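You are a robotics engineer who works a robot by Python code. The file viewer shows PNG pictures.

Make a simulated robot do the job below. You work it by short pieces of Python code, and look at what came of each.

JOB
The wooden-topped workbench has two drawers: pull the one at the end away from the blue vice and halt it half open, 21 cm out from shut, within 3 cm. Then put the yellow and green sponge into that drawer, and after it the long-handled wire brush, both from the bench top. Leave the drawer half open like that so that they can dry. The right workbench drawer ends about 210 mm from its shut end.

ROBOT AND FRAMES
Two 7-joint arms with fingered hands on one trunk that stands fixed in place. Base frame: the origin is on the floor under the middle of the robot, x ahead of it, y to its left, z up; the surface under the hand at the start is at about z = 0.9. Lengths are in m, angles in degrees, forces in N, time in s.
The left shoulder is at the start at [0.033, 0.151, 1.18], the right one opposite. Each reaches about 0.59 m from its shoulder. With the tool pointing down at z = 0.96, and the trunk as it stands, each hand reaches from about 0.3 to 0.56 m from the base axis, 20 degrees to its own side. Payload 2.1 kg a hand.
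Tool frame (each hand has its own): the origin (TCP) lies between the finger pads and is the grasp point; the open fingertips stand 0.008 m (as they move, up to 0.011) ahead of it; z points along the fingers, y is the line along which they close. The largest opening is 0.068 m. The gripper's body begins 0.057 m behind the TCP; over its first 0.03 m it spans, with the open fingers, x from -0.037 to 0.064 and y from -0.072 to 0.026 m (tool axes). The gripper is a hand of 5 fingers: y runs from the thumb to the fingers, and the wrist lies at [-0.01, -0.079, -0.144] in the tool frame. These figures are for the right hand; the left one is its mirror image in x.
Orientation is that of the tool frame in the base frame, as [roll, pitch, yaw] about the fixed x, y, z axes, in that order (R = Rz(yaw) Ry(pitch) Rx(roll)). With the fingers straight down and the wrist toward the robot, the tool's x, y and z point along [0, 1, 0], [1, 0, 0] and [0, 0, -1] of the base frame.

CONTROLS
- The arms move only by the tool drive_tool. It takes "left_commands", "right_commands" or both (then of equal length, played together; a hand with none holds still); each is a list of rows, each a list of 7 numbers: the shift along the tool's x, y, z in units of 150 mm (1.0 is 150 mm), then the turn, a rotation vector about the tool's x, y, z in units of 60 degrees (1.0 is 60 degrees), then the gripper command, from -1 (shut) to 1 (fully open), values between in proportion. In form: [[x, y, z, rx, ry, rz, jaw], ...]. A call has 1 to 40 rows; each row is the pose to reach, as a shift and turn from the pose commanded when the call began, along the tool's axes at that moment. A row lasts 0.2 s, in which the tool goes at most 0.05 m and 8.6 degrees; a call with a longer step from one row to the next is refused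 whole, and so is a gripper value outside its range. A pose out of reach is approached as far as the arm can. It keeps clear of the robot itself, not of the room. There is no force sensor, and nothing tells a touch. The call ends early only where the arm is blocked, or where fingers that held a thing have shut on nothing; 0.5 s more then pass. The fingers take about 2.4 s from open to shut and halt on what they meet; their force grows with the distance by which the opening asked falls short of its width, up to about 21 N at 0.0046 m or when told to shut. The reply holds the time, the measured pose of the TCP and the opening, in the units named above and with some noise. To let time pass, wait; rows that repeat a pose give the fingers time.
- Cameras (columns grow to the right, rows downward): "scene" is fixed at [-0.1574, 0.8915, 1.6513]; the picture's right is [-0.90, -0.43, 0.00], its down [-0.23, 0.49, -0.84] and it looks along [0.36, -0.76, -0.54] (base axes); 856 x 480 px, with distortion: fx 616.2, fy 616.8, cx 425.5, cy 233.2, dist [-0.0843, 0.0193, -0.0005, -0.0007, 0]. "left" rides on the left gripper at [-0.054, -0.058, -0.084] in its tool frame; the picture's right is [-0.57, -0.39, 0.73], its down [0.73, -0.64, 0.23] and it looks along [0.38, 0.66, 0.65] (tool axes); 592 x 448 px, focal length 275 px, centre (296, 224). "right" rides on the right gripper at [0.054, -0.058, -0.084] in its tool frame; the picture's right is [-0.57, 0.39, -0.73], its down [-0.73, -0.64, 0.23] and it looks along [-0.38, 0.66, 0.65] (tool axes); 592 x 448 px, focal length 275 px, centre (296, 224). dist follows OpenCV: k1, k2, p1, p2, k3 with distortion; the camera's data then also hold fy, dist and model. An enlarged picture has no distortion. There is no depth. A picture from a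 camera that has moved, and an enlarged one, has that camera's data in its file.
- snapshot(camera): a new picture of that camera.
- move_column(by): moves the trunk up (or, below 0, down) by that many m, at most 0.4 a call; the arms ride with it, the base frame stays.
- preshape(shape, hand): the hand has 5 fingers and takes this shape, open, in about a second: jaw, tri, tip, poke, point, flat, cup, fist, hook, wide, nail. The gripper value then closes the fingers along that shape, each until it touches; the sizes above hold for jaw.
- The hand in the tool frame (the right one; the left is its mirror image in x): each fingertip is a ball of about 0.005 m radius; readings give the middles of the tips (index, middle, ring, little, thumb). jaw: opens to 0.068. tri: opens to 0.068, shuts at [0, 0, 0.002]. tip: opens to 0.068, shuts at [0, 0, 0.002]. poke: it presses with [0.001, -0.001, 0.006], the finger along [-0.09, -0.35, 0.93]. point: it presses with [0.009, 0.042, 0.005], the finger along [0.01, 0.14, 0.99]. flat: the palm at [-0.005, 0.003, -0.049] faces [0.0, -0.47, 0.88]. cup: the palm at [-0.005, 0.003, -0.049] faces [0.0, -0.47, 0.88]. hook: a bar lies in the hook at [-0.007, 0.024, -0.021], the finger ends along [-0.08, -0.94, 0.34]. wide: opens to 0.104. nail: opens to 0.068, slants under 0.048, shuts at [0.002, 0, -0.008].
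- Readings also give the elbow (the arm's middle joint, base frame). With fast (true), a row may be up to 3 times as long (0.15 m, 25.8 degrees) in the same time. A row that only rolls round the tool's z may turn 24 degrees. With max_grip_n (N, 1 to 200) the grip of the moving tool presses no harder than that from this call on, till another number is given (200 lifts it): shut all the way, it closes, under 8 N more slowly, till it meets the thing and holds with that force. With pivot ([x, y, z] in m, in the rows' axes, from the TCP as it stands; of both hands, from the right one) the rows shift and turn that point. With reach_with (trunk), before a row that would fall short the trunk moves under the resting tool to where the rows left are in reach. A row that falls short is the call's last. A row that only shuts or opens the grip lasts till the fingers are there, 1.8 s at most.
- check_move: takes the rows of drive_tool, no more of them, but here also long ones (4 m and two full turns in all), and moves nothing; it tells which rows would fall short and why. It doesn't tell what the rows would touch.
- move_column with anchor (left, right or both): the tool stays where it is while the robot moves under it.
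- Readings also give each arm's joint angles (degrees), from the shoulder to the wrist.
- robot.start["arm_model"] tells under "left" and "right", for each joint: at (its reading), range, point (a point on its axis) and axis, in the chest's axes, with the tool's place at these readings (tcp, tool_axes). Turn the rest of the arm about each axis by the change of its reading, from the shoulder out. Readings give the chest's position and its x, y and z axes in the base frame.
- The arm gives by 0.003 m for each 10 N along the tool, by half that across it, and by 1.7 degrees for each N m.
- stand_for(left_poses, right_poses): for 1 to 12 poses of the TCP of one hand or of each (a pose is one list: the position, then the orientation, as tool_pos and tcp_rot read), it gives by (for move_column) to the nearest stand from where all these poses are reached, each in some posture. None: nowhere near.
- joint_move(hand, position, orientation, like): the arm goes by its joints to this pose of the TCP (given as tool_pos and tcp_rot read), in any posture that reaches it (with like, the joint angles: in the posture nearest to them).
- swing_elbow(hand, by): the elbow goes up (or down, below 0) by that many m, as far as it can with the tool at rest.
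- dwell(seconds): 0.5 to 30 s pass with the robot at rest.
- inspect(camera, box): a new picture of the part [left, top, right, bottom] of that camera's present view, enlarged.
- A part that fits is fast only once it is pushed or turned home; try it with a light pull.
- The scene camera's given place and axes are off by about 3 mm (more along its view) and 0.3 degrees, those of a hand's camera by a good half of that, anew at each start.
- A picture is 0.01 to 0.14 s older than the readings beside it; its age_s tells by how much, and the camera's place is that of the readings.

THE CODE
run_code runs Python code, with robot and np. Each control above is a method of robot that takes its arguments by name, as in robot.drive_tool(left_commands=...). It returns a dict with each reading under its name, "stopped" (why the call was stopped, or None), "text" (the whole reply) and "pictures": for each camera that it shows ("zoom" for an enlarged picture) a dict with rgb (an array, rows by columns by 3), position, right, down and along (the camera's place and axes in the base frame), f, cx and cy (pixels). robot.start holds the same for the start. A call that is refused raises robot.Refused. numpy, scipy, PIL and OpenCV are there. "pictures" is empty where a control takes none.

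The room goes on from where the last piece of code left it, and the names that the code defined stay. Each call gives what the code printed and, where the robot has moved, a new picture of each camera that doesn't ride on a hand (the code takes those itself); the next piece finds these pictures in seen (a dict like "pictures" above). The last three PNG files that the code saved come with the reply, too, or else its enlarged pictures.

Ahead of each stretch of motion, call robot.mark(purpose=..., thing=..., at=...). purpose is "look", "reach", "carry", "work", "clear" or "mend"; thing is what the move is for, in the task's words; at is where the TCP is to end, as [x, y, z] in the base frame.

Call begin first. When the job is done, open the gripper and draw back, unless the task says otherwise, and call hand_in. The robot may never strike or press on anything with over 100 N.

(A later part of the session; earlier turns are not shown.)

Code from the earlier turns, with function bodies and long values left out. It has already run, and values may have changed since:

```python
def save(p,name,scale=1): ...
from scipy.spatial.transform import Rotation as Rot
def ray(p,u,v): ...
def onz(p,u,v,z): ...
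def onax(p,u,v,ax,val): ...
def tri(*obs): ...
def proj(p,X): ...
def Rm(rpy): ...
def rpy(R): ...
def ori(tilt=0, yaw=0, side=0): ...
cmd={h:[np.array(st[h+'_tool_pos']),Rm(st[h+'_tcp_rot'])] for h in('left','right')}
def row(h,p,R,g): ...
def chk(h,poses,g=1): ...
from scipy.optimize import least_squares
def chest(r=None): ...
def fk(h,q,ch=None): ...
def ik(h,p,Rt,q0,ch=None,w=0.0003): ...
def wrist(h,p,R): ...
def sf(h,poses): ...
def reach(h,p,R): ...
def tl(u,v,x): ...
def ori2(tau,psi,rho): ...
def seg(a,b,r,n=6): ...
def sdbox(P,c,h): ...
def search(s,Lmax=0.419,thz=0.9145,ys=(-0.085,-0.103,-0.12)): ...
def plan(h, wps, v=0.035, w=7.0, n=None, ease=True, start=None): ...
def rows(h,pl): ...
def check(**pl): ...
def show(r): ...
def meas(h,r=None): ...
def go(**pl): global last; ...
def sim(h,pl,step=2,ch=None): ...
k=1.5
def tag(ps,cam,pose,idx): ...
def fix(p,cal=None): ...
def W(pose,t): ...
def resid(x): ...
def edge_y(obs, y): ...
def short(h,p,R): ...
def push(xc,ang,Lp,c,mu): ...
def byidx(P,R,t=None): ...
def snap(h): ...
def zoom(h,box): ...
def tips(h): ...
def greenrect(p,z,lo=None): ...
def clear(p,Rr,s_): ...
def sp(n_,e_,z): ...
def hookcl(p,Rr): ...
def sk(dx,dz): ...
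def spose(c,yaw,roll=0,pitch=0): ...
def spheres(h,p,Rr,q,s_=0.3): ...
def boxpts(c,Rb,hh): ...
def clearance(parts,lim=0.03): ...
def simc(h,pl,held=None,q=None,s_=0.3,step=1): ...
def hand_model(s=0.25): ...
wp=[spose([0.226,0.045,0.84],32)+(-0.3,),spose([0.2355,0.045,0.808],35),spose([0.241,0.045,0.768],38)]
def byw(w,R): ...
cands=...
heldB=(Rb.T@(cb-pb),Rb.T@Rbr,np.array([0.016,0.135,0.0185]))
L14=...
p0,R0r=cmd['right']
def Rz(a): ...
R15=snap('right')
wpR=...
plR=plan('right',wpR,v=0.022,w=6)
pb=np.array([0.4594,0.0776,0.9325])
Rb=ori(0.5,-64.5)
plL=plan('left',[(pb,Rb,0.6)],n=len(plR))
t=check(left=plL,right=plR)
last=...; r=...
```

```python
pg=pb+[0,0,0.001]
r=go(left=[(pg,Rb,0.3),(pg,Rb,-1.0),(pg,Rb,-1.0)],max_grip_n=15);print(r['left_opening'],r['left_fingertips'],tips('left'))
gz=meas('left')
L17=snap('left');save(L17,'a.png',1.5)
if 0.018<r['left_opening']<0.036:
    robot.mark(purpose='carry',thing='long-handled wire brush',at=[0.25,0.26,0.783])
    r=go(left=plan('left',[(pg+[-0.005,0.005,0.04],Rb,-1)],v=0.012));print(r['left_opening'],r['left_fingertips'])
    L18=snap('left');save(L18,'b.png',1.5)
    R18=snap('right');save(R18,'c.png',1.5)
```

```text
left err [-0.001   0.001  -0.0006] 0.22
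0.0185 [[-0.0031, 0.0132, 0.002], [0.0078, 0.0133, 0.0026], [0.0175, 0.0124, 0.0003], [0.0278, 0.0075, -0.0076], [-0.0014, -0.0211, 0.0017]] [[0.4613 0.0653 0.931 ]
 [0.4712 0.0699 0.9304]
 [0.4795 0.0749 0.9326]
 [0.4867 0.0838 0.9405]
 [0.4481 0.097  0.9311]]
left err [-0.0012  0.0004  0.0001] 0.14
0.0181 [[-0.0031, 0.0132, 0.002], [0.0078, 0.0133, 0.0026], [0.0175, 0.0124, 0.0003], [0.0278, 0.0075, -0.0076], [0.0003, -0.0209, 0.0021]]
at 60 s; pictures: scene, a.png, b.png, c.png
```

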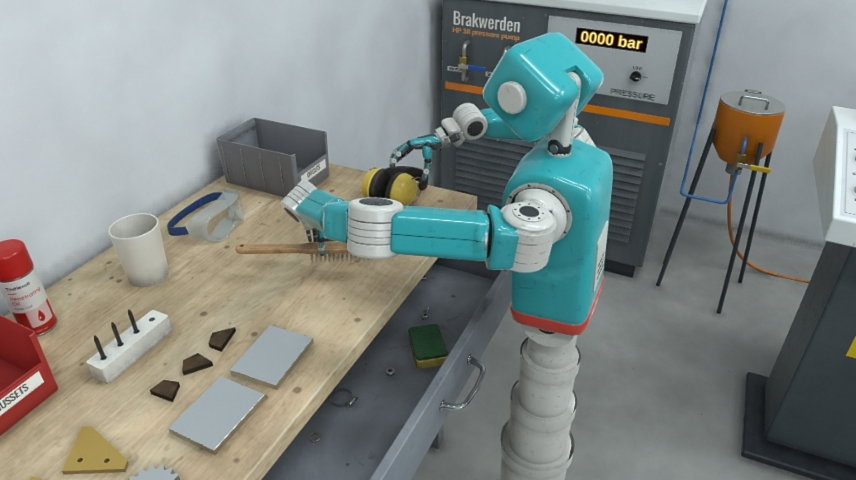

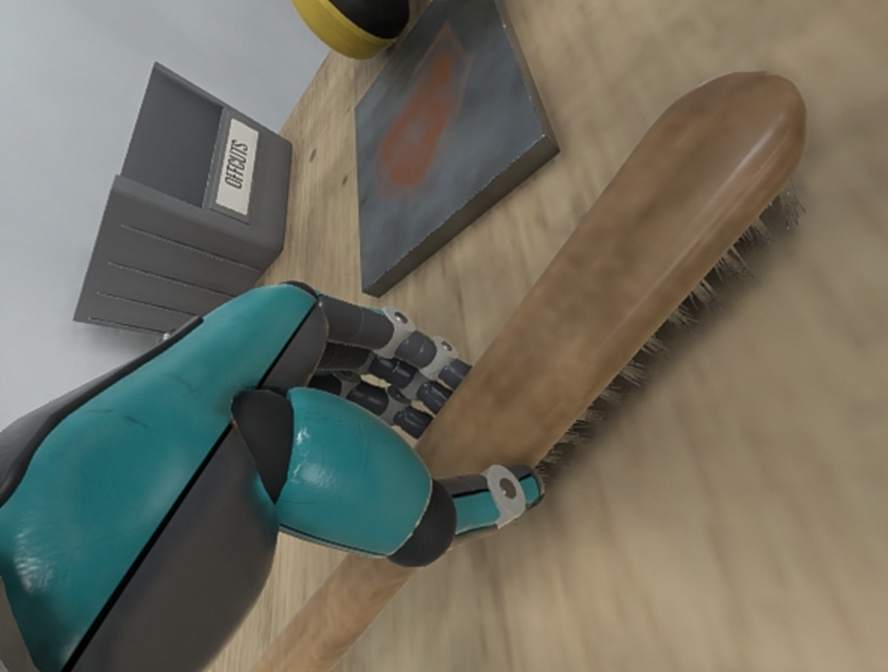

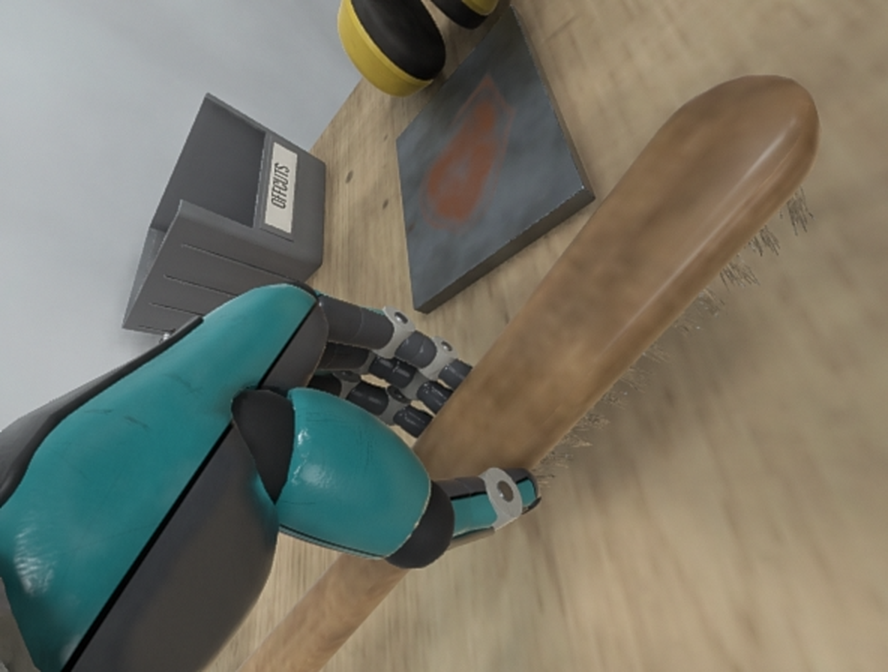

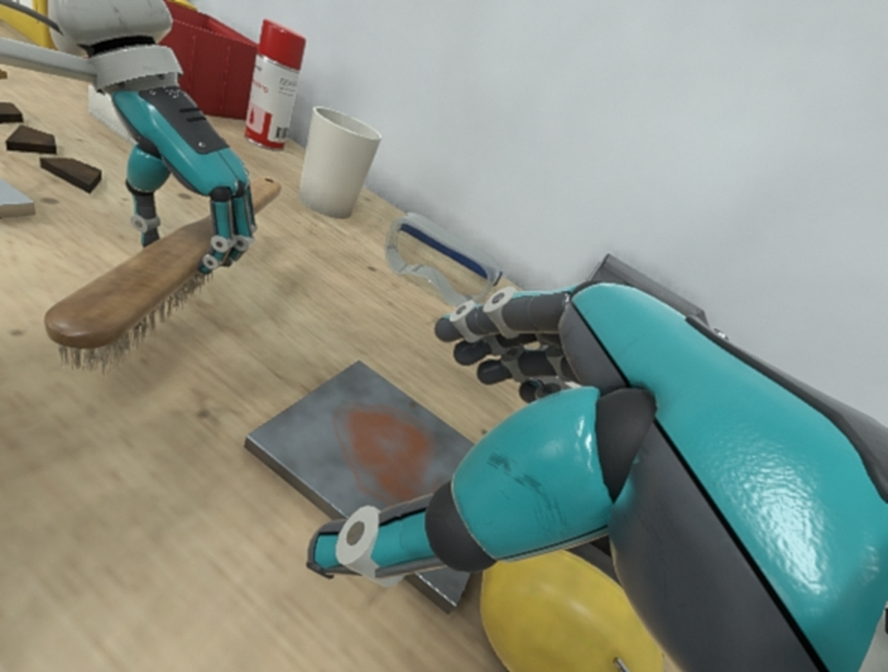

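```python
def swiv(h,q):
    pts=fk(h,q)[2];u=pts[5]-pts[1];u/=np.linalg.norm(u);e=pts[3]-pts[1];e-=u*(e@u)
    o=np.array([0,1. if h=='left' else -1,0]);o-=u*(o@u);o/=np.linalg.norm(o);up=np.cross(u,o)*(1 if h=='left' else -1)
    return np.degrees(np.arctan2(e@up,e@o))
def iks(h,p,Rt,sw,q0):
    def f_(q):
        a,b,_=fk(h,q);return np.r_[(a-p)*10,Rot.from_matrix(b.T@Rt).as_rotvec()*2,(swiv(h,q)-sw)*0.02]
    return least_squares(f_,np.array(q0,float),x_scale=50).x
q0=last['left_joint angles'];print(q0,swiv('left',q0))
wpB=[([0.33,0.2,0.98],ori(0.5,-28),-1),([0.245,0.26,0.93],ori(0.5,0)),([0.246,0.26,0.85],ori(0.5,0)),([0.251,0.26,0.7835],ori(0.5,0))]
plB=plan('left',wpB,v=0.025,w=5.5)
print(check(left=plB).split('\n')[0])
for sw in(0,-25,-50):
    q=q0;print(sw)
    for a in [tuple(cmd['left'])]+plB:
        q=iks('left',a[0],a[1],sw,q)
        print('  ',np.round(a[0],3),q.round(0),fk('left',q)[2][3].round(3),clearance(spheres('left',np.array(a[0]),a[1],q,-0.5)))
```

```text
[99.4, 28.5, -111.3, 59.9, -47.8, 48.4, 130.6] 18.65546610887489
every row is in reach
0
   [0.454 0.083 0.974] [ 89.  29. -90.  57. -67.  57. 135.] [0.239 0.232 1.132] 
   [0.448 0.089 0.974] [ 89.  32. -90.  62. -69.  55. 139.] [0.234 0.245 1.133] 
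   [0.438 0.1   0.976] [ 89.  38. -90.  71. -72.  53. 146.] [0.224 0.263 1.134] 
   [0.424 0.114 0.977] [ 89.  44. -90.  80. -77.  51. 154.] [0.209 0.284 1.135] 
   [0.407 0.131 0.978] [ 89.  52. -90.  90. -83.  50. 163.] [0.191 0.305 1.136] 
   [0.391 0.147 0.979] [ 89.  58. -90.  98. -88.  49. 172.] [0.172 0.322 1.137] 
   [0.374 0.162 0.98 ] [ 88.  65. -90. 106. -93.  48. 179.] [0.152 0.336 1.138] 
   [0.358 0.177 0.98 ] [ 88.  71. -90. 112. -98.  48. 187.] [0.132 0.347 1.14 ] 
   [0.342 0.19  0.98 ] [  87.   76.  -90.  118. -102.   49.  193.] [0.112 0.355 1.141] 
   [0.326 0.203 0.98 ] [  87.   82.  -89.  123. -106.   49.  200.] [0.091 0.362 1.143] 
   [0.307 0.217 0.976] [  83.   88.  -87.  129. -112.   49.  207.] [0.067 0.367 1.144] 
   [0.287 0.232 0.969] [  83.   95.  -91.  134. -118.   48.  215.] [0.043 0.369 1.148] 
   [0.268 0.245 0.959] [  77.  100.  -90.  138. -126.   46.  224.] [0.022 0.368 1.153] 
   [0.253 0.254 0.947] [  71.  104.  -90.  140. -135.   44.  233.] [0.01  0.367 1.16 ] 
   [0.246 0.26  0.934] [  65.  105.  -90.  140. -143.   42.  241.] [0.009 0.367 1.164] 
   [0.245 0.26  0.919] [  60.  103.  -90.  139. -151.   40.  247.] [0.017 0.368 1.162] 
   [0.245 0.26  0.896] [  54.   99.  -90.  135. -160.   38.  254.] [0.03  0.369 1.155] hand-top 23
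   [0.246 0.26  0.871] [  48.   94.  -91.  130. -170.   37.  262.] [0.043 0.369 1.142] hand-top 15
   [0.246 0.26  0.846] [  38.   89.  -85.  125. -177.   36.  268.] [0.053 0.367 1.128] hand-top 14
   [0.247 0.26  0.824] [  39.   85.  -90.  120. -183.   35.  273.] [0.062 0.364 1.113] hand-top 16
   [0.249 0.26  0.805] [  37.   81.  -90.  115. -187.   34.  276.] [0.068 0.361 1.1  ] hand-top 23
   [0.25  0.26  0.792] [  36.   78.  -90.  111. -190.   33.  279.] [0.073 0.358 1.09 ] hand-top 28, hand-front 22, wrist-front 21
   [0.251 0.26  0.784] [  35.   76.  -90.  109. -192.   33.  280.] [0.075 0.356 1.084] hand-front 18, hand-floor 26, wrist-front 15
-25
   [0.454 0.083 0.974] [ 77.  26. -62.  57. -90.  69. 138.] [0.237 0.224 1.1  ] 
   [0.448 0.089 0.974] [ 75.  29. -61.  62. -91.  69. 142.] [0.231 0.236 1.096] 
   [0.438 0.1   0.976] [ 73.  34. -59.  71. -94.  68. 148.] [0.221 0.253 1.091] 
   [0.424 0.114 0.977] [ 69.  40. -57.  80. -96.  68. 155.] [0.207 0.273 1.086] 
   [0.407 0.131 0.978] [  64.   46.  -53.   90. -100.   68.  163.] [0.188 0.293 1.081] 
   [0.391 0.147 0.979] [  59.   52.  -48.   98. -103.   68.  169.] [0.169 0.309 1.077] 
   [0.374 0.162 0.98 ] [  52.   56.  -42.  106. -105.   69.  176.] [0.15  0.322 1.074] 
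   [0.358 0.177 0.98 ] [  44.   61.  -34.  112. -108.   69.  181.] [0.13  0.333 1.072] 
   [0.342 0.19  0.98 ] [  34.   64.  -25.  118. -110.   70.  186.] [0.11  0.341 1.07 ] 
   [0.326 0.203 0.98 ] [  22.   67.  -13.  123. -112.   70.  191.] [0.089 0.347 1.07 ] 
   [0.307 0.217 0.976] [   6.   68.    2.  129. -116.   70.  196.] [0.064 0.352 1.069] 
   [0.287 0.232 0.969] [ -14.   68.   19.  134. -119.   69.  202.] [0.036 0.354 1.07 ] 
   [0.268 0.245 0.959] [ -32.   66.   32.  138. -124.   66.  208.] [0.009 0.354 1.075] 
   [0.253 0.254 0.947] [ -45.   65.   40.  140. -129.   62.  213.] [-0.011  0.353  1.083] 
   [0.246 0.26  0.934] [ -53.   64.   41.  140. -134.   58.  217.] [-0.02   0.353  1.089] 
   [0.245 0.26  0.919] [ -54.   65.   37.  139. -139.   54.  220.] [-0.018  0.354  1.091] 
   [0.245 0.26  0.896] [ -52.   67.   29.  135. -145.   49.  223.] [-0.013  0.355  1.089] hand-top 23
   [0.246 0.26  0.871] [ -47.   68.   17.  130. -152.   45.  228.] [-0.006  0.355  1.083] hand-top 15
   [0.246 0.26  0.846] [ -39.   68.    5.  125. -159.   41.  231.] [0.001 0.353 1.075] hand-top 14
   [0.247 0.26  0.824] [ -31.   68.   -6.  120. -164.   38.  235.] [0.008 0.351 1.066] hand-top 16
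   [0.249 0.26  0.805] [ -24.   67.  -16.  115. -168.   35.  237.] [0.015 0.347 1.056] hand-top 23
   [0.25  0.26  0.792] [ -19.   66.  -22.  111. -170.   33.  239.] [0.019 0.344 1.05 ] hand-top 28, hand-front 22, wrist-front 21
   [0.251 0.26  0.784] [ -16.   65.  -25.  109. -172.   32.  240.] [0.022 0.342 1.045] hand-front 18, hand-floor 26, wrist-front 15
-50
   [0.454 0.083 0.974] [  68.   18.  -36.   57. -111.   81.  136.] [0.235 0.204 1.073] 
   [0.448 0.089 0.974] [  65.   21.  -35.   62. -112.   82.  139.] [0.229 0.214 1.066] 
   [0.438 0.1   0.976] [  61.   24.  -33.   71. -113.   83.  144.] [0.22  0.227 1.057] 
   [0.424 0.114 0.977] [  56.   29.  -30.   80. -114.   84.  151.] [0.207 0.243 1.046] 
   [0.407 0.131 0.978] [  51.   33.  -26.   90. -116.   85.  157.] [0.19  0.259 1.036] 
   [0.391 0.147 0.979] [  45.   37.  -21.   98. -117.   87.  163.] [0.173 0.272 1.028] 
   [0.374 0.162 0.98 ] [  39.   40.  -16.  106. -118.   88.  168.] [0.155 0.283 1.022] 
   [0.358 0.177 0.98 ] [  32.   42.  -10.  112. -119.   89.  172.] [0.137 0.292 1.016] 
   [0.342 0.19  0.98 ] [  26.   44.   -4.  118. -120.   90.  177.] [0.119 0.3   1.012] 
   [0.326 0.203 0.98 ] [  19.   45.    3.  123. -121.   91.  181.] [0.1   0.306 1.009] 
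   [0.307 0.217 0.976] [  10.   46.   11.  129. -123.   91.  185.] [0.077 0.31  1.005] 
   [0.287 0.232 0.969] [  -1.   47.   19.  134. -125.   89.  189.] [0.048 0.313 1.003] 
   [0.268 0.245 0.959] [ -12.   46.   26.  138. -128.   86.  193.] [0.018 0.315 1.005] 
   [0.253 0.254 0.947] [ -23.   46.   31.  140. -131.   81.  197.] [-0.008  0.315  1.011] 
   [0.246 0.26  0.934] [ -29.   46.   32.  140. -133.   75.  199.] [-0.024  0.315  1.018] 
   [0.245 0.26  0.919] [ -32.   46.   29.  139. -136.   70.  200.] [-0.029  0.315  1.021] 
   [0.245 0.26  0.896] [ -34.   47.   24.  135. -141.   64.  201.] [-0.033  0.315  1.023] hand-top 23
   [0.246 0.26  0.871] [ -34.   47.   19.  130. -145.   57.  202.] [-0.033  0.315  1.022] hand-top 15
   [0.246 0.26  0.846] [ -33.   47.   13.  125. -149.   51.  203.] [-0.031  0.314  1.019] hand-top 14
   [0.247 0.26  0.824] [ -31.   47.    7.  120. -152.   46.  204.] [-0.026  0.311  1.015] hand-top 16
   [0.249 0.26  0.805] [ -28.   47.    3.  115. -154.   42.  204.] [-0.021  0.309  1.01 ] hand-top 23
   [0.25  0.26  0.792] [ -26.   46.   -1.  111. -155.   40.  205.] [-0.017  0.307  1.006] hand-top 28, hand-front 22, wrist-front 21
   [0.251 0.26  0.784] [ -25.   46.   -3.  109. -156.   38.  205.] [-0.015  0.305  1.003] hand-front 18, hand-floor 26, wrist-front 15
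at 60 s; pictures: scene
```

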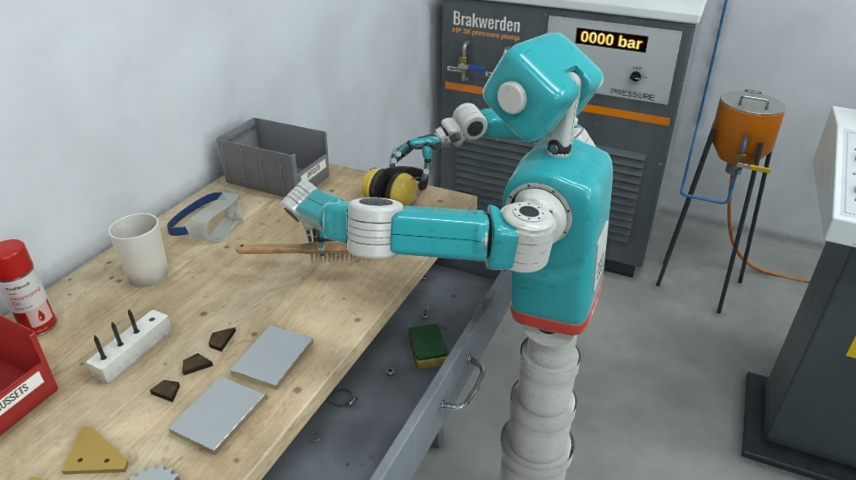

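```python
heldB=(np.array([0.035,-0.004,0.0145]),heldB[1],np.array([0.015,0.135,0.0185]))
q0=np.array(last['left_joint angles'])
for P,yaw,tilt,sw in[([0.25,0.26,0.95],0,0.5,-25),([0.25,0.26,0.95],0,0.5,-12),([0.30,0.23,0.98],-15,10,-10),([0.30,0.22,0.98],-15,15,0),([0.28,0.23,0.97],-10,15,-10),([0.33,0.2,0.98],-20,15,12)]:
    qs=iks('left',np.array(P),ori(tilt,yaw),sw,[20,60,-30,125,45,-45,30]);print(P,yaw,tilt,sw,qs.round(0))
    for t in np.linspace(0,1,7):
        p,Rr,pts=fk('left',q0*(1-t)+qs*t);B=np.array([a for a,_ in boxpts(p+Rr@heldB[0],Rr@heldB[1],heldB[2])])
        print('   ',p.round(3),'tilt %.0f pitch %.0f yaw %.0f'%(np.degrees(np.arcsin(Rr[2,1])),np.degrees(np.arcsin(Rr[2,0])),np.degrees(np.arctan2(Rr[1,0],Rr[0,0]))-90),'minz %.3f'%B[:,2].min(),pts[3].round(2))
```

```text
[0.25, 0.26, 0.95] 0 0.5 -25 [-48.  64.  43. 141.  50. -63.  35.]
    [0.45  0.083 0.975] tilt 0 pitch -0 yaw -65 minz 0.942 [0.24 0.23 1.16]
    [0.426 0.001 0.975] tilt 33 pitch -13 yaw -65 minz 0.899 [0.22 0.25 1.09]
    [0.437 0.029 0.994] tilt 46 pitch -25 yaw -50 minz 0.889 [0.18 0.27 1.03]
    [0.436 0.12  0.981] tilt 40 pitch -34 yaw -24 minz 0.856 [0.12 0.3  1.01]
    [0.394 0.208 0.956] tilt 29 pitch -31 yaw 0 minz 0.837 [0.05 0.32 1.01]
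    [0.327 0.256 0.947] tilt 17 pitch -17 yaw 9 minz 0.862 [0.01 0.34 1.04]
    [0.25 0.26 0.95] tilt 0 pitch -0 yaw -0 minz 0.917 [-0.02  0.35  1.08]
[0.25, 0.26, 0.95] 0 0.5 -12 [-72.  71.  60. 141.  48. -53.  45.]
    [0.45  0.083 0.975] tilt 0 pitch -0 yaw -65 minz 0.942 [0.24 0.23 1.16]
    [0.418 0.008 0.962] tilt 32 pitch -18 yaw -64 minz 0.874 [0.21 0.26 1.08]
    [0.426 0.054 0.97 ] tilt 42 pitch -32 yaw -47 minz 0.850 [0.16 0.28 1.02]
    [0.414 0.161 0.952] tilt 35 pitch -39 yaw -19 minz 0.818 [0.08 0.31 1.01]
    [0.366 0.252 0.941] tilt 27 pitch -31 yaw 5 minz 0.820 [0.02 0.33 1.03]
    [0.309 0.283 0.946] tilt 17 pitch -16 yaw 12 minz 0.865 [-0.01  0.35  1.08]
    [0.25 0.26 0.95] tilt 0 pitch -0 yaw -0 minz 0.917 [-0.01  0.36  1.13]
[0.3, 0.23, 0.98] -15 10 -10 [-48.  78.  43. 135.  56. -46.  31.]
    [0.45  0.083 0.975] tilt 0 pitch -0 yaw -65 minz 0.942 [0.24 0.23 1.16]
    [0.427 0.021 0.972] tilt 32 pitch -14 yaw -64 minz 0.894 [0.22 0.26 1.09]
    [0.438 0.063 0.989] tilt 46 pitch -24 yaw -49 minz 0.887 [0.17 0.29 1.04]
    [0.434 0.157 0.985] tilt 43 pitch -29 yaw -26 minz 0.871 [0.11 0.32 1.03]
    [0.4   0.235 0.98 ] tilt 36 pitch -25 yaw -7 minz 0.875 [0.06 0.34 1.04]
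    [0.354 0.259 0.982] tilt 26 pitch -12 yaw -3 minz 0.909 [0.03 0.36 1.08]
    [0.3  0.23 0.98] tilt 10 pitch -0 yaw -15 minz 0.944 [0.03 0.37 1.12]
[0.3, 0.22, 0.98] -15 15 0 [ 76.  98. -91. 138.  39. -34.  51.]
    [0.45  0.083 0.975] tilt 0 pitch -0 yaw -65 minz 0.942 [0.24 0.23 1.16]
    [0.441 0.078 0.984] tilt 18 pitch -2 yaw -63 minz 0.942 [0.22 0.27 1.15]
    [0.435 0.093 1.   ] tilt 31 pitch -2 yaw -55 minz 0.955 [0.19 0.31 1.14]
    [0.426 0.125 1.011] tilt 38 pitch -4 yaw -43 minz 0.962 [0.16 0.33 1.13]
    [0.403 0.163 1.01 ] tilt 36 pitch -5 yaw -31 minz 0.958 [0.12 0.35 1.13]
    [0.362 0.198 0.997] tilt 28 pitch -4 yaw -20 minz 0.949 [0.07 0.37 1.14]
    [0.3  0.22 0.98] tilt 15 pitch -0 yaw -15 minz 0.943 [0.03 0.37 1.15]
[0.28, 0.23, 0.97] -10 15 -10 [-75.  74.  59. 143.  35. -39.  50.]
    [0.45  0.083 0.975] tilt 0 pitch -0 yaw -65 minz 0.942 [0.24 0.23 1.16]
    [0.41  0.011 0.955] tilt 31 pitch -18 yaw -66 minz 0.867 [0.21 0.26 1.08]
    [0.411 0.05  0.964] tilt 43 pitch -30 yaw -52 minz 0.849 [0.15 0.29 1.02]
    [0.401 0.149 0.957] tilt 40 pitch -34 yaw -28 minz 0.832 [0.08 0.31 1.01]
    [0.364 0.234 0.957] tilt 35 pitch -27 yaw -7 minz 0.846 [0.02 0.34 1.04]
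    [0.323 0.261 0.969] tilt 28 pitch -13 yaw -1 minz 0.893 [-0.01  0.35  1.08]
    [0.28 0.23 0.97] tilt 15 pitch -0 yaw -10 minz 0.933 [0.   0.37 1.13]
[0.33, 0.2, 0.98] -20 15 12 [-23. 101.   6. 131.  35. -27.  61.]
    [0.45  0.083 0.975] tilt 0 pitch -0 yaw -65 minz 0.942 [0.24 0.23 1.16]
    [0.426 0.057 0.957] tilt 24 pitch -14 yaw -61 minz 0.880 [0.21 0.27 1.1 ]
    [0.423 0.096 0.963] tilt 37 pitch -22 yaw -49 minz 0.866 [0.16 0.31 1.07]
    [0.414 0.166 0.971] tilt 39 pitch -24 yaw -32 minz 0.868 [0.11 0.34 1.07]
    [0.393 0.222 0.981] tilt 36 pitch -19 yaw -18 minz 0.890 [0.07 0.36 1.09]
    [0.367 0.234 0.989] tilt 28 pitch -10 yaw -13 minz 0.923 [0.06 0.37 1.14]
    [0.33 0.2  0.98] tilt 15 pitch -0 yaw -20 minz 0.943 [0.08 0.36 1.18]
at 60 s; pictures: none, as the robot has not moved
```

```python
def jrows(h,q0,q1,N,g):
    p0_,R0_,_=fk(h,q0);dp=cmd[h][0]-p0_;dR=R0_.T@cmd[h][1]
    out=[]
    for i in range(1,N+1):
        t=i/N;t=0.5*t+0.5*t*t*(3-2*t);p,Rr,_=fk(h,q0*(1-t)+q1*t);out.append((p+dp,Rr@dR,g))
    return out
CAND=[]
for P,yaw,tilt,sw in[([0.37,0.18,0.985],-25,10,12),([0.38,0.17,0.985],-25,12,5)]:
    qs=iks('left',np.array(P),ori(tilt,yaw),sw,[90,60,-90,110,30,-30,50]);print(qs.round(0))
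    pl=jrows('left',q0,qs,14,-1);CAND.append(pl)
    print([(round(np.degrees(np.arcsin(Rr[2,1]))),round(np.degrees(np.arcsin(Rr[2,0])))) for _,Rr,_ in pl])
    print(check(left=pl).split('\n')[0]);qe=simc('left',pl,heldB,s_=-0.5)
    pl2=plan('left',wpB[1:],v=0.025,w=5.5,start=list(pl[-1][:2]))
    print('then');simc('left',pl2,heldB,q=qe,s_=-0.5,step=2)
    print('with elbow down');simc('left',pl2,heldB,q=iks('left',pl[-1][0],pl[-1][1],-40,qe),s_=-0.5,step=2)
```

```text
[ 117.   71. -127.  118.   62.  -31.   38.]
[(5, 1), (11, 2), (17, 3), (23, 4), (28, 6), (33, 6), (35, 6), (35, 5), (33, 4), (29, 3), (25, 3), (19, 2), (14, 1), (10, 0)]
every row is in reach
0 [0.456 0.078 0.981] [  98.   30. -108.   59.  -46.   47.  126.] 0.0 elb [0.238 0.236 1.154] 
1 [0.457 0.074 0.991] [  97.   32. -105.   63.  -44.   44.  124.] 0.0 elb [0.234 0.246 1.152] 
2 [0.46  0.072 1.003] [  95.   36. -101.   67.  -43.   40.  121.] 0.0 elb [0.228 0.257 1.149] 
3 [0.463 0.072 1.017] [ 94.  40. -98.  71. -41.  34. 119.] 0.0 elb [0.22  0.269 1.145] 
4 [0.467 0.078 1.03 ] [ 92.  44. -96.  76. -41.  28. 119.] 0.0 elb [0.211 0.282 1.142] 
5 [0.469 0.088 1.04 ] [ 93.  48. -96.  81. -41.  20. 121.] 0.0 elb [0.202 0.294 1.143] 
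6 [0.47  0.103 1.045] [  96.   51. -101.   87.  -42.   12.  125.] 0.0 elb [0.192 0.304 1.15 ] 
7 [0.467 0.12  1.044] [ 105.   54. -114.   92.  -40.    3.  130.] 0.0 elb [0.183 0.312 1.167] 
8 [0.46  0.138 1.038] [ 116.   54. -131.   97.  -33.   -5.  132.] 0.0 elb [0.176 0.314 1.19 ] 
9 [0.447 0.153 1.028] [ 126.   52. -145.  102.  -26.  -10.  131.] 0.0 elb [0.17  0.312 1.21 ] 
10 [0.43  0.166 1.015] [ 129.   55. -147.  106.    5.  -11.  101.] 0.0 elb [0.161 0.319 1.211] 
11 [0.411 0.174 1.002] [ 130.   58. -147.  110.   32.  -15.   74.] 0.0 elb [0.151 0.327 1.207] 
12 [0.392 0.178 0.991] [ 131.   61. -147.  114.   48.  -19.   58.] 0.0 elb [0.143 0.334 1.203] 
13 [0.375 0.18  0.983] [ 132.   64. -147.  116.   57.  -22.   49.] 0.0 elb [0.136 0.338 1.199] 
then
0 [0.362 0.188 0.983] [ 133.   68. -147.  120.   56.  -27.   49.] 0.0 elb [0.122 0.347 1.192] 
2 [0.313 0.218 0.977] [ 138.   89. -146.  132.   55.  -46.   43.] 0.0 elb [0.063 0.367 1.146] 
4 [0.27  0.244 0.961] [ 133.  108. -139.  139.   52.  -59.   38.] 0.0 elb [0.01  0.362 1.103] held-top 28
6 [0.247 0.259 0.94 ] [ 129.  116. -139.  141.   47.  -59.   36.] 0.0 elb [-0.019  0.353  1.087] 
8 [0.245 0.26  0.908] [ 127.  114. -147.  137.   38.  -52.   41.] 0.0 elb [-0.016  0.354  1.09 ] hand-top 27
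10 [0.246 0.26  0.857] [ 103.   93. -147.  128.    8.  -37.   81.] 0.0 elb [0.043 0.368 1.129] hand-top 14
12 [0.248 0.26  0.81 ] [  86.   78. -143.  116.  -15.  -36.  112.] 0.0 elb [0.094 0.359 1.12 ] hand-top 21, held-floor 27
14 [0.251 0.26  0.784] [  76.   71. -140.  109.  -22.  -37.  123.] 0.0 elb [0.114 0.35  1.105] hand-front 18, hand-floor 26, wrist-front 15, held-floor 0
with elbow down
0 [0.362 0.188 0.983] [ 24.  53. -11. 120.  56. -71.  11.] 0.0 elb [0.106 0.322 1.032] 
2 [0.313 0.218 0.977] [  2.  58.   8. 132.  54. -75.  20.] 0.0 elb [0.058 0.336 1.036] 
4 [0.27  0.244 0.961] [-17.  50.  27. 139.  51. -80.  20.] 0.0 elb [0.012 0.325 1.02 ] held-top 28
6 [0.247 0.259 0.94 ] [-26.  44.  32. 141.  47. -79.  17.] 0.0 elb [-0.019  0.31   1.01 ] 
8 [0.245 0.26  0.908] [-28.  40.  28. 137.  41. -72.  14.] 0.0 elb [-0.03   0.298  1.002] hand-top 27
10 [0.246 0.26  0.857] [-29.  35.  19. 128.  35. -61.   9.] 0.0 elb [-0.037  0.281  0.99 ] hand-top 14
12 [0.248 0.26  0.81 ] [-26.  31.  13. 116.  31. -52.   5.] 0.0 elb [-0.034  0.268  0.978] hand-top 21, held-floor 27
14 [0.251 0.26  0.784] [-23.  30.   9. 109.  30. -46.   2.] 0.0 elb [-0.028  0.261  0.971] hand-front 18, hand-floor 26, wrist-front 15, held-floor 0
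[  97.   71. -105.  116.   59.  -35.   37.]
[(6, 0), (12, 1), (19, 2), (26, 3), (32, 3), (37, 3), (39, 3), (39, 2), (37, 1), (32, 1), (27, 1), (22, 0), (16, 0), (12, 0)]
every row is in reach
0 [0.455 0.076 0.979] [  97.   29. -107.   59.  -45.   47.  126.] 0.0 elb [0.238 0.235 1.153] 
1 [0.457 0.068 0.988] [  95.   32. -104.   63.  -43.   43.  123.] 0.0 elb [0.234 0.245 1.148] 
2 [0.46  0.063 0.999] [ 93.  35. -99.  66. -41.  38. 120.] 0.0 elb [0.228 0.256 1.142] 
3 [0.463 0.062 1.013] [ 90.  39. -95.  71. -39.  33. 117.] 0.0 elb [0.221 0.267 1.136] 
4 [0.468 0.066 1.025] [ 88.  43. -92.  76. -38.  26. 116.] 0.0 elb [0.213 0.278 1.13 ] 
5 [0.472 0.075 1.036] [ 87.  46. -91.  81. -37.  18. 117.] 0.0 elb [0.204 0.289 1.129] 
6 [0.474 0.089 1.041] [ 89.  50. -95.  86. -37.   9. 121.] 0.0 elb [0.196 0.3   1.134] 
7 [0.472 0.106 1.04 ] [  97.   53. -106.   91.  -34.    0.  124.] 0.0 elb [0.188 0.308 1.15 ] 
8 [0.466 0.124 1.034] [ 107.   54. -121.   96.  -27.   -7.  124.] 0.0 elb [0.182 0.312 1.171] 
9 [0.454 0.139 1.024] [ 117.   53. -134.  101.  -19.  -12.  123.] 0.0 elb [0.176 0.313 1.191] 
10 [0.438 0.152 1.012] [ 126.   52. -146.  105.  -12.  -14.  122.] 0.0 elb [0.172 0.312 1.209] 
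11 [0.419 0.161 1.   ] [ 128.   54. -147.  109.   13.  -15.   97.] 0.0 elb [0.163 0.319 1.208] 
12 [0.401 0.167 0.991] [ 129.   57. -147.  112.   34.  -17.   75.] 0.0 elb [0.154 0.326 1.206] 
13 [0.385 0.17  0.983] [ 130.   60. -147.  115.   47.  -20.   61.] 0.0 elb [0.147 0.331 1.204] 
then
0 [0.373 0.178 0.983] [ 131.   64. -147.  119.   49.  -24.   58.] 0.0 elb [0.134 0.34  1.198] 
2 [0.325 0.208 0.978] [ 137.   83. -147.  130.   52.  -41.   49.] 0.0 elb [0.079 0.364 1.16 ] 
4 [0.281 0.237 0.966] [ 135.  103. -140.  138.   52.  -56.   40.] 0.0 elb [0.022 0.365 1.112] 
6 [0.253 0.255 0.948] [ 130.  114. -138.  141.   49.  -60.   37.] 0.0 elb [-0.012  0.356  1.092] 
8 [0.245 0.26  0.925] [ 128.  116. -143.  139.   43.  -56.   37.] 0.0 elb [-0.021  0.352  1.086] 
10 [0.245 0.26  0.879] [ 112.  101. -147.  132.   22.  -40.   63.] 0.0 elb [0.015 0.366 1.12 ] hand-top 15
12 [0.247 0.26  0.831] [  94.   84. -146.  122.   -6.  -36.  100.] 0.0 elb [0.074 0.365 1.128] hand-top 14
14 [0.25  0.26  0.793] [  79.   73. -141.  111.  -20.  -37.  119.] 0.0 elb [0.107 0.353 1.11 ] hand-top 28, hand-front 22, wrist-front 22, held-floor 10
15 [0.251 0.26  0.784] [  76.   71. -140.  109.  -22.  -37.  123.] 0.0 elb [0.113 0.35  1.104] hand-front 18, hand-floor 26, wrist-front 15, held-floor 0
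with elbow down
0 [0.373 0.178 0.983] [ 27.  52. -15. 119.  54. -69.  12.] 0.0 elb [0.114 0.318 1.031] 
2 [0.325 0.208 0.978] [  8.  60.   1. 130.  53. -71.  22.] 0.0 elb [0.069 0.338 1.042] 
4 [0.281 0.237 0.966] [-14.  54.  23. 138.  51. -77.  23.] 0.0 elb [0.022 0.332 1.029] 
6 [0.253 0.255 0.948] [-25.  47.  32. 141.  49. -78.  20.] 0.0 elb [-0.012  0.319  1.018] 
8 [0.245 0.26  0.925] [-29.  43.  30. 139.  44. -74.  17.] 0.0 elb [-0.027  0.308  1.011] 
10 [0.245 0.26  0.879] [-30.  39.  22. 132.  37. -65.  13.] 0.0 elb [-0.036  0.293  0.999] hand-top 15
12 [0.247 0.26  0.831] [-28.  35.  15. 122.  32. -55.   8.] 0.0 elb [-0.036  0.279  0.987] hand-top 14
14 [0.25  0.26  0.793] [-25.  32.  10. 111.  30. -47.   5.] 0.0 elb [-0.03   0.268  0.976] hand-top 28, hand-front 22, wrist-front 22, held-floor 10
15 [0.251 0.26  0.784] [-24.  31.   8. 109.  30. -45.   4.] 0.0 elb [-0.027  0.266  0.974] hand-front 18, hand-floor 26, wrist-front 15, held-floor 0
at 60 s; pictures: scene
```

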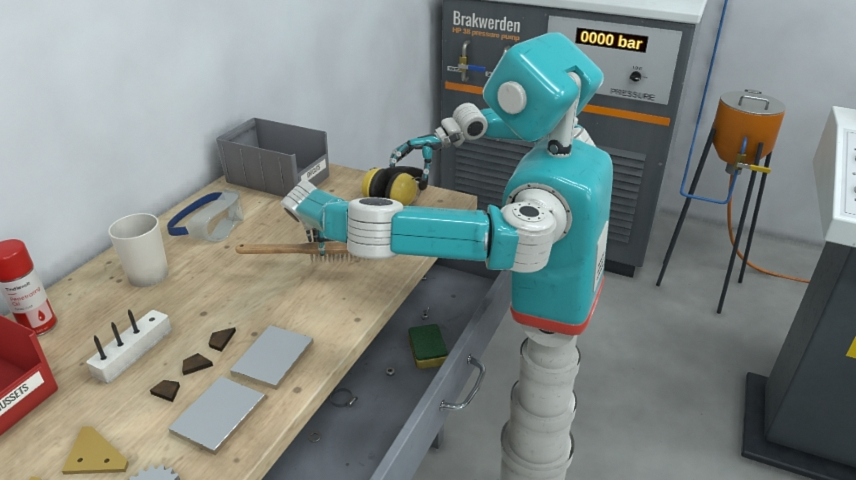

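```python
wpC=[([0.44,0.10,1.005],ori(22,-59),-1),([0.418,0.135,1.012],ori(31,-44)),([0.36,0.187,0.99],ori(15,-23)),([0.28,0.24,0.968],ori(4,-6)),([0.247,0.26,0.93],ori(0.5,0))]
plC=plan('left',wpC,v=0.025,w=5.5)
plD=plan('left',wpB[2:],v=0.018,start=list(plC[-1][:2]))
print(len(plC),check(left=plC+plD).split('\n')[0]);simc('left',plC+plD,heldB,s_=-0.5)
```

```text
22 every row is in reach
0 [0.454 0.083 0.977] [  98.   29. -109.   58.  -46.   48.  128.] 0.0 elb [0.239 0.234 1.156] 
1 [0.452 0.084 0.983] [  98.   32. -107.   62.  -45.   46.  127.] 0.0 elb [0.234 0.245 1.154] 
2 [0.45  0.087 0.99 ] [  97.   36. -105.   66.  -44.   44.  125.] 0.0 elb [0.227 0.258 1.152] 
3 [0.447 0.091 0.997] [  96.   41. -103.   71.  -42.   40.  124.] 0.0 elb [0.217 0.274 1.149] 
4 [0.443 0.097 1.003] [  94.   46. -101.   77.  -41.   35.  123.] 0.0 elb [0.206 0.288 1.146] 
5 [0.438 0.103 1.006] [  93.   50. -100.   82.  -41.   31.  123.] 0.0 elb [0.195 0.301 1.143] 
6 [0.432 0.112 1.009] [  92.   55. -100.   89.  -41.   24.  123.] 0.0 elb [0.181 0.315 1.141] 
7 [0.426 0.124 1.011] [  93.   61. -102.   95.  -42.   17.  126.] 0.0 elb [0.165 0.327 1.142] 
8 [0.418 0.135 1.012] [  98.   65. -109.  101.  -44.   10.  131.] 0.0 elb [0.152 0.336 1.149] 
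9 [0.409 0.145 1.011] [ 111.   65. -126.  106.  -44.    3.  135.] 0.0 elb [0.145 0.339 1.168] 
10 [0.4   0.155 1.007] [ 127.   62. -146.  111.  -38.   -4.  136.] 0.0 elb [0.142 0.336 1.194] 
11 [0.388 0.164 1.002] [ 130.   65. -147.  115.   24.   -9.   75.] 0.0 elb [0.132 0.342 1.193] 
12 [0.376 0.174 0.996] [ 132.   69. -147.  119.   40.  -17.   59.] 0.0 elb [0.122 0.348 1.189] 
13 [0.363 0.185 0.991] [ 133.   73. -147.  123.   45.  -24.   54.] 0.0 elb [0.11  0.353 1.183] 
14 [0.347 0.197 0.986] [ 135.   78. -147.  127.   48.  -31.   51.] 0.0 elb [0.094 0.36  1.172] 
15 [0.327 0.21  0.982] [ 138.   86. -147.  131.   51.  -40.   47.] 0.0 elb [0.072 0.366 1.154] 
16 [0.307 0.223 0.977] [ 138.   95. -144.  135.   52.  -49.   43.] 0.0 elb [0.049 0.368 1.133] 
17 [0.287 0.235 0.971] [ 136.  102. -141.  138.   52.  -55.   40.] 0.0 elb [0.027 0.366 1.114] 
18 [0.271 0.245 0.962] [ 134.  108. -139.  140.   51.  -59.   39.] 0.0 elb [0.009 0.362 1.102] held-top 29
19 [0.26  0.253 0.949] [ 131.  112. -139.  140.   49.  -59.   38.] 0.0 elb [-0.004  0.358  1.094] held-top 27
20 [0.252 0.257 0.937] [ 130.  114. -140.  140.   46.  -58.   37.] 0.0 elb [-0.013  0.355  1.089] 
21 [0.247 0.26  0.93 ] [ 129.  116. -141.  140.   45.  -58.   37.] 0.0 elb [-0.019  0.353  1.087] 
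22 [0.247 0.26  0.922] [ 129.  116. -144.  139.   42.  -56.   38.] 0.0 elb [-0.018  0.352  1.086] 
23 [0.246 0.26  0.906] [ 126.  112. -147.  137.   37.  -50.   43.] 0.0 elb [-0.012  0.356  1.094] hand-top 25
24 [0.246 0.26  0.89 ] [ 117.  105. -147.  134.   28.  -43.   55.] 0.0 elb [0.004 0.363 1.112] hand-top 19
25 [0.246 0.26  0.873] [ 110.   99. -147.  131.   18.  -39.   68.] 0.0 elb [0.023 0.367 1.123] hand-top 14
26 [0.246 0.26  0.857] [ 103.   93. -147.  128.    8.  -37.   81.] 0.0 elb [0.043 0.368 1.129] hand-top 14
27 [0.246 0.26  0.84 ] [  97.   87. -147.  124.   -2.  -36.   94.] 0.0 elb [0.063 0.366 1.13 ] hand-top 14
28 [0.247 0.26  0.824] [  91.   82. -146.  120.  -10.  -36.  105.] 0.0 elb [0.081 0.363 1.126] hand-top 16
29 [0.248 0.26  0.807] [  85.   77. -143.  116.  -16.  -36.  114.] 0.0 elb [0.097 0.358 1.119] hand-top 23, held-floor 24
30 [0.25  0.26  0.792] [  79.   73. -141.  111.  -20.  -37.  120.] 0.0 elb [0.108 0.353 1.11 ] hand-top 28, hand-front 22, wrist-front 21, held-floor 9
31 [0.251 0.26  0.784] [  76.   71. -140.  109.  -22.  -37.  123.] 0.0 elb [0.114 0.35  1.105] hand-front 18, hand-floor 26, wrist-front 15, held-floor 0
at 60 s; pictures: scene
```

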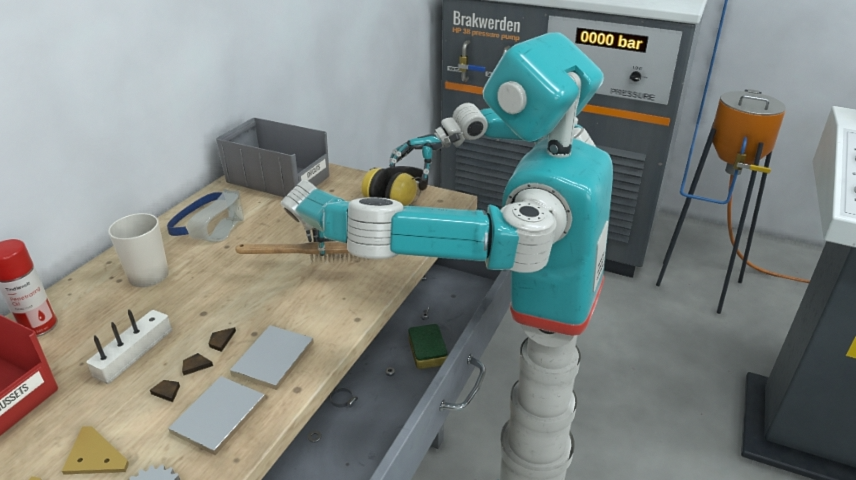

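```python
wpC=[([0.44,0.10,1.005],ori(24,-59),-1),([0.418,0.135,1.012],ori(34,-44)),([0.36,0.187,0.99],ori(17,-23)),([0.28,0.24,0.968],ori(4,-6)),([0.247,0.26,0.925],ori(0.5,0))]
plC=plan('left',wpC,v=0.025,w=5.5)
t=check(left=plC+plD);print(t.split('\n')[0])
if 'every row' in t:
    robot.mark(purpose='carry',thing='long-handled wire brush into the drawer',at=[0.251,0.26,0.783])
    r=go(left=plC);show(r);print(r['left_fingertips'])
    L19=snap('left');save(L19,'a.png',1.5)
    ZS19=zoom('scene',[260,280,560,480]);save(ZS19,'c.png',1.5)
```

```text
every row is in reach
left err [-0.0005  0.002  -0.0002] 0.41
stopped None
time 65.4
left_tool_pos [0.2465, 0.262, 0.9248]
left_tcp_rot [179.7, 0.3, 89.8]
left_opening 0.0162
left_joint angles [105.3, 107.6, -126.4, 139.3, 40.0, -47.9, 49.1]
left_elbow [-0.0047, 0.3661, 1.1268]
right_tool_pos [0.3701, -0.1168, 1.0602]
right_tcp_rot [159.4, -31.3, 112.0]
right_opening 0.0595
right_joint angles [55.0, 68.9, -44.9, 121.5, 74.4, -41.3, 44.9]
right_elbow [0.1199, -0.3469, 1.1012]
chest position [0.0183, 0.0003, 1.1497]
[[-0.0053, 0.0131, 0.0029], [0.007, 0.0127, 0.003], [0.0191, 0.0126, -0.0005], [0.0278, 0.0075, -0.0076], [-0.0005, -0.021, 0.0017]]
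at 65 s; pictures: scene, a.png, c.png
```

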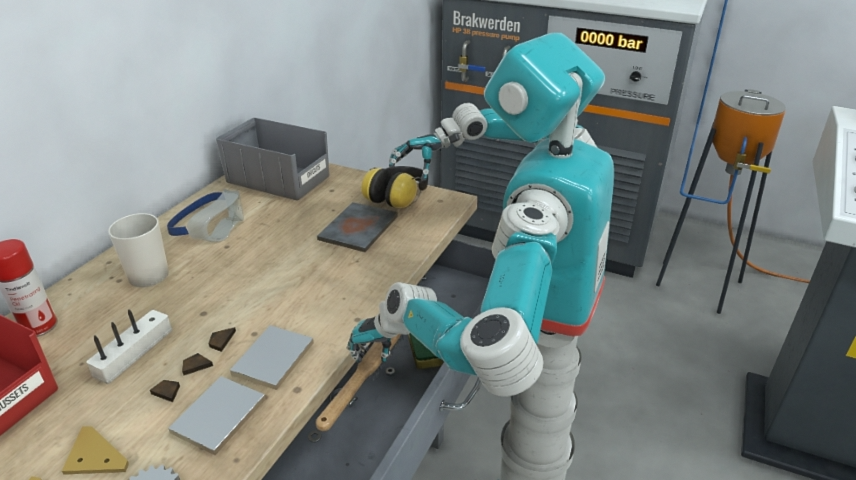

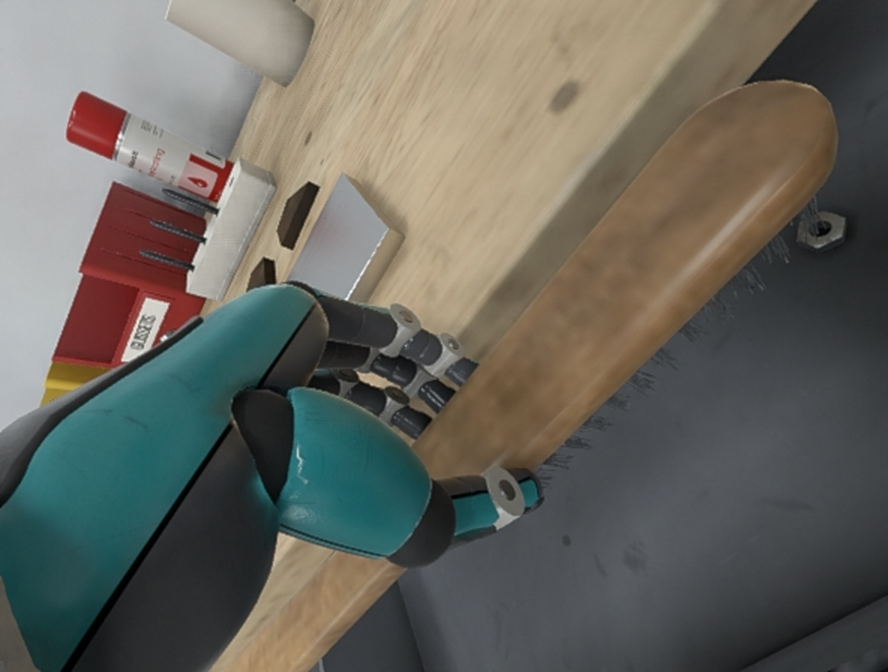

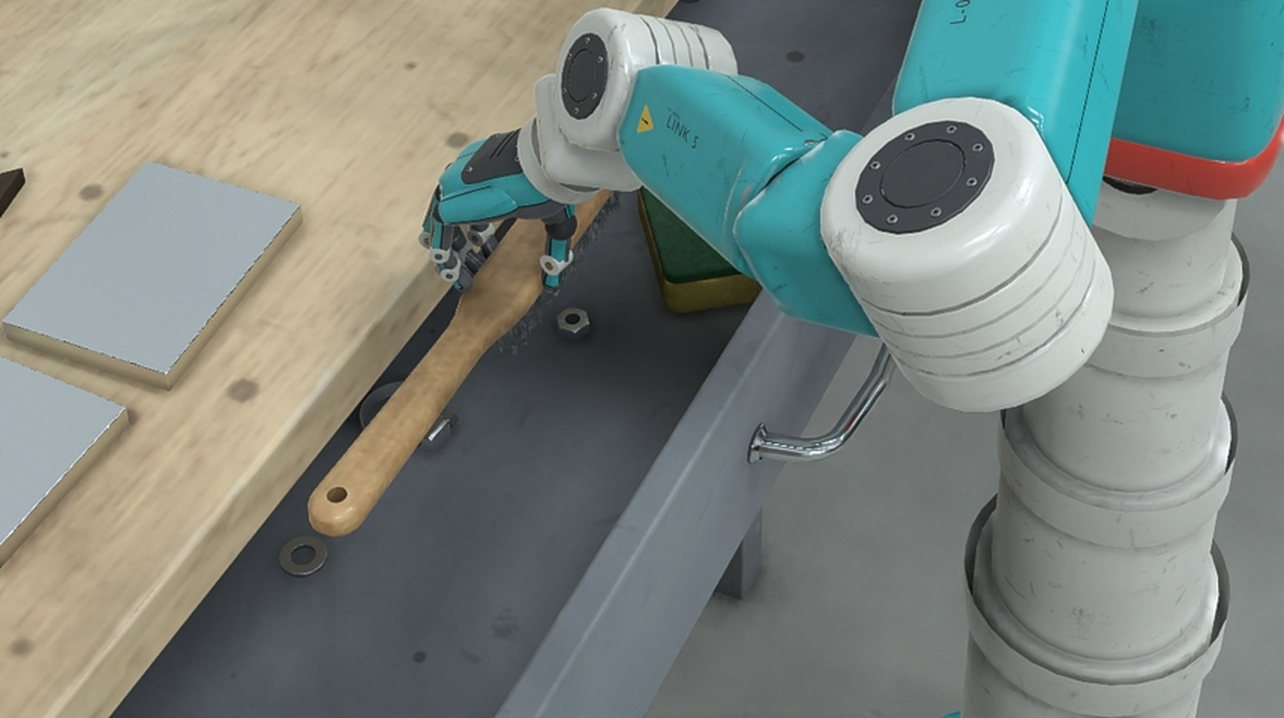

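```python
print('hole',onz(ZS19,337/k,494/k,0.932),onax(ZS19,337/k,494/k,1,0.262+0.159),'nut',tri((L19,822/k,228/k),(ZS19,572/k,319/k)))
plD=plan('left',[([0.246,0.26,0.85],ori(0.5,0),-1),([0.2505,0.26,0.795],ori(0.5,0)),([0.251,0.26,0.7832],ori(0.5,0))],v=0.014)
t=check(left=plD);print(t.split('\n')[0]);simc('left',plD,heldB,s_=-0.55,step=2)
if 'every row' in t:
    r=go(left=plD);show(r);print(r['left_fingertips'])
    L20=snap('left');save(L20,'a.png',1.5)
    ZS20=zoom('scene',[260,330,485,480]);save(ZS20,'c.png',1.5)
```

```text
hole [0.2413 0.4159 0.932 ] [0.2371 0.421  0.9397] nut (array([0.2882, 0.1371, 0.7543]), [0.0005, 0.0005])
every row is in reach
0 [0.247 0.26  0.92 ] [ 106.  105. -129.  138.   37.  -47.   52.] 0.0 elb [-0.002  0.366  1.125] 
2 [0.246 0.26  0.897] [ 106.  102. -136.  135.   29.  -43.   59.] 0.0 elb [0.009 0.367 1.125] hand-top 23
4 [0.246 0.26  0.872] [ 106.   97. -144.  130.   17.  -39.   71.] 0.0 elb [0.027 0.369 1.126] hand-top 15
6 [0.246 0.26  0.848] [ 100.   89. -147.  125.    3.  -36.   89.] 0.0 elb [0.054 0.368 1.13 ] hand-top 15
8 [0.248 0.26  0.823] [  91.   81. -145.  119.   -9.  -36.  105.] 0.0 elb [0.082 0.363 1.126] hand-top 17
10 [0.25  0.26  0.799] [  82.   74. -142.  113.  -17.  -36.  117.] 0.0 elb [0.103 0.355 1.114] hand-top 25, hand-front 26, wrist-front 27, held-floor 16
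12 [0.251 0.26  0.783] [  77.   70. -140.  108.  -21.  -37.  123.] 0.0 elb [0.113 0.35  1.104] hand-front 18, hand-floor 25, wrist-front 14, held-floor 0
left err [-0.0006  0.0003 -0.0001] 0.47
stopped None
time 68.4
left_tool_pos [0.2504, 0.2603, 0.7831]
left_tcp_rot [179.8, 0.3, 89.8]
left_opening 0.0167
left_joint angles [64.2, 74.1, -124.9, 108.9, -19.1, -34.9, 115.0]
left_elbow [0.0985, 0.3529, 1.0965]
right_tool_pos [0.37, -0.1168, 1.0605]
right_tcp_rot [159.4, -31.3, 112.0]
right_opening 0.0595
right_joint angles [54.8, 69.1, -44.9, 121.7, 74.3, -41.1, 45.0]
right_elbow [0.1202, -0.3481, 1.1055]
chest position [0.0185, -0.0, 1.1507]
[[-0.0048, 0.0118, 0.003], [0.007, 0.0127, 0.003], [0.0191, 0.0126, -0.0005], [0.0278, 0.0075, -0.0076], [-0.0005, -0.021, 0.0017]]
at 68 s; pictures: scene, a.png, c.png
```

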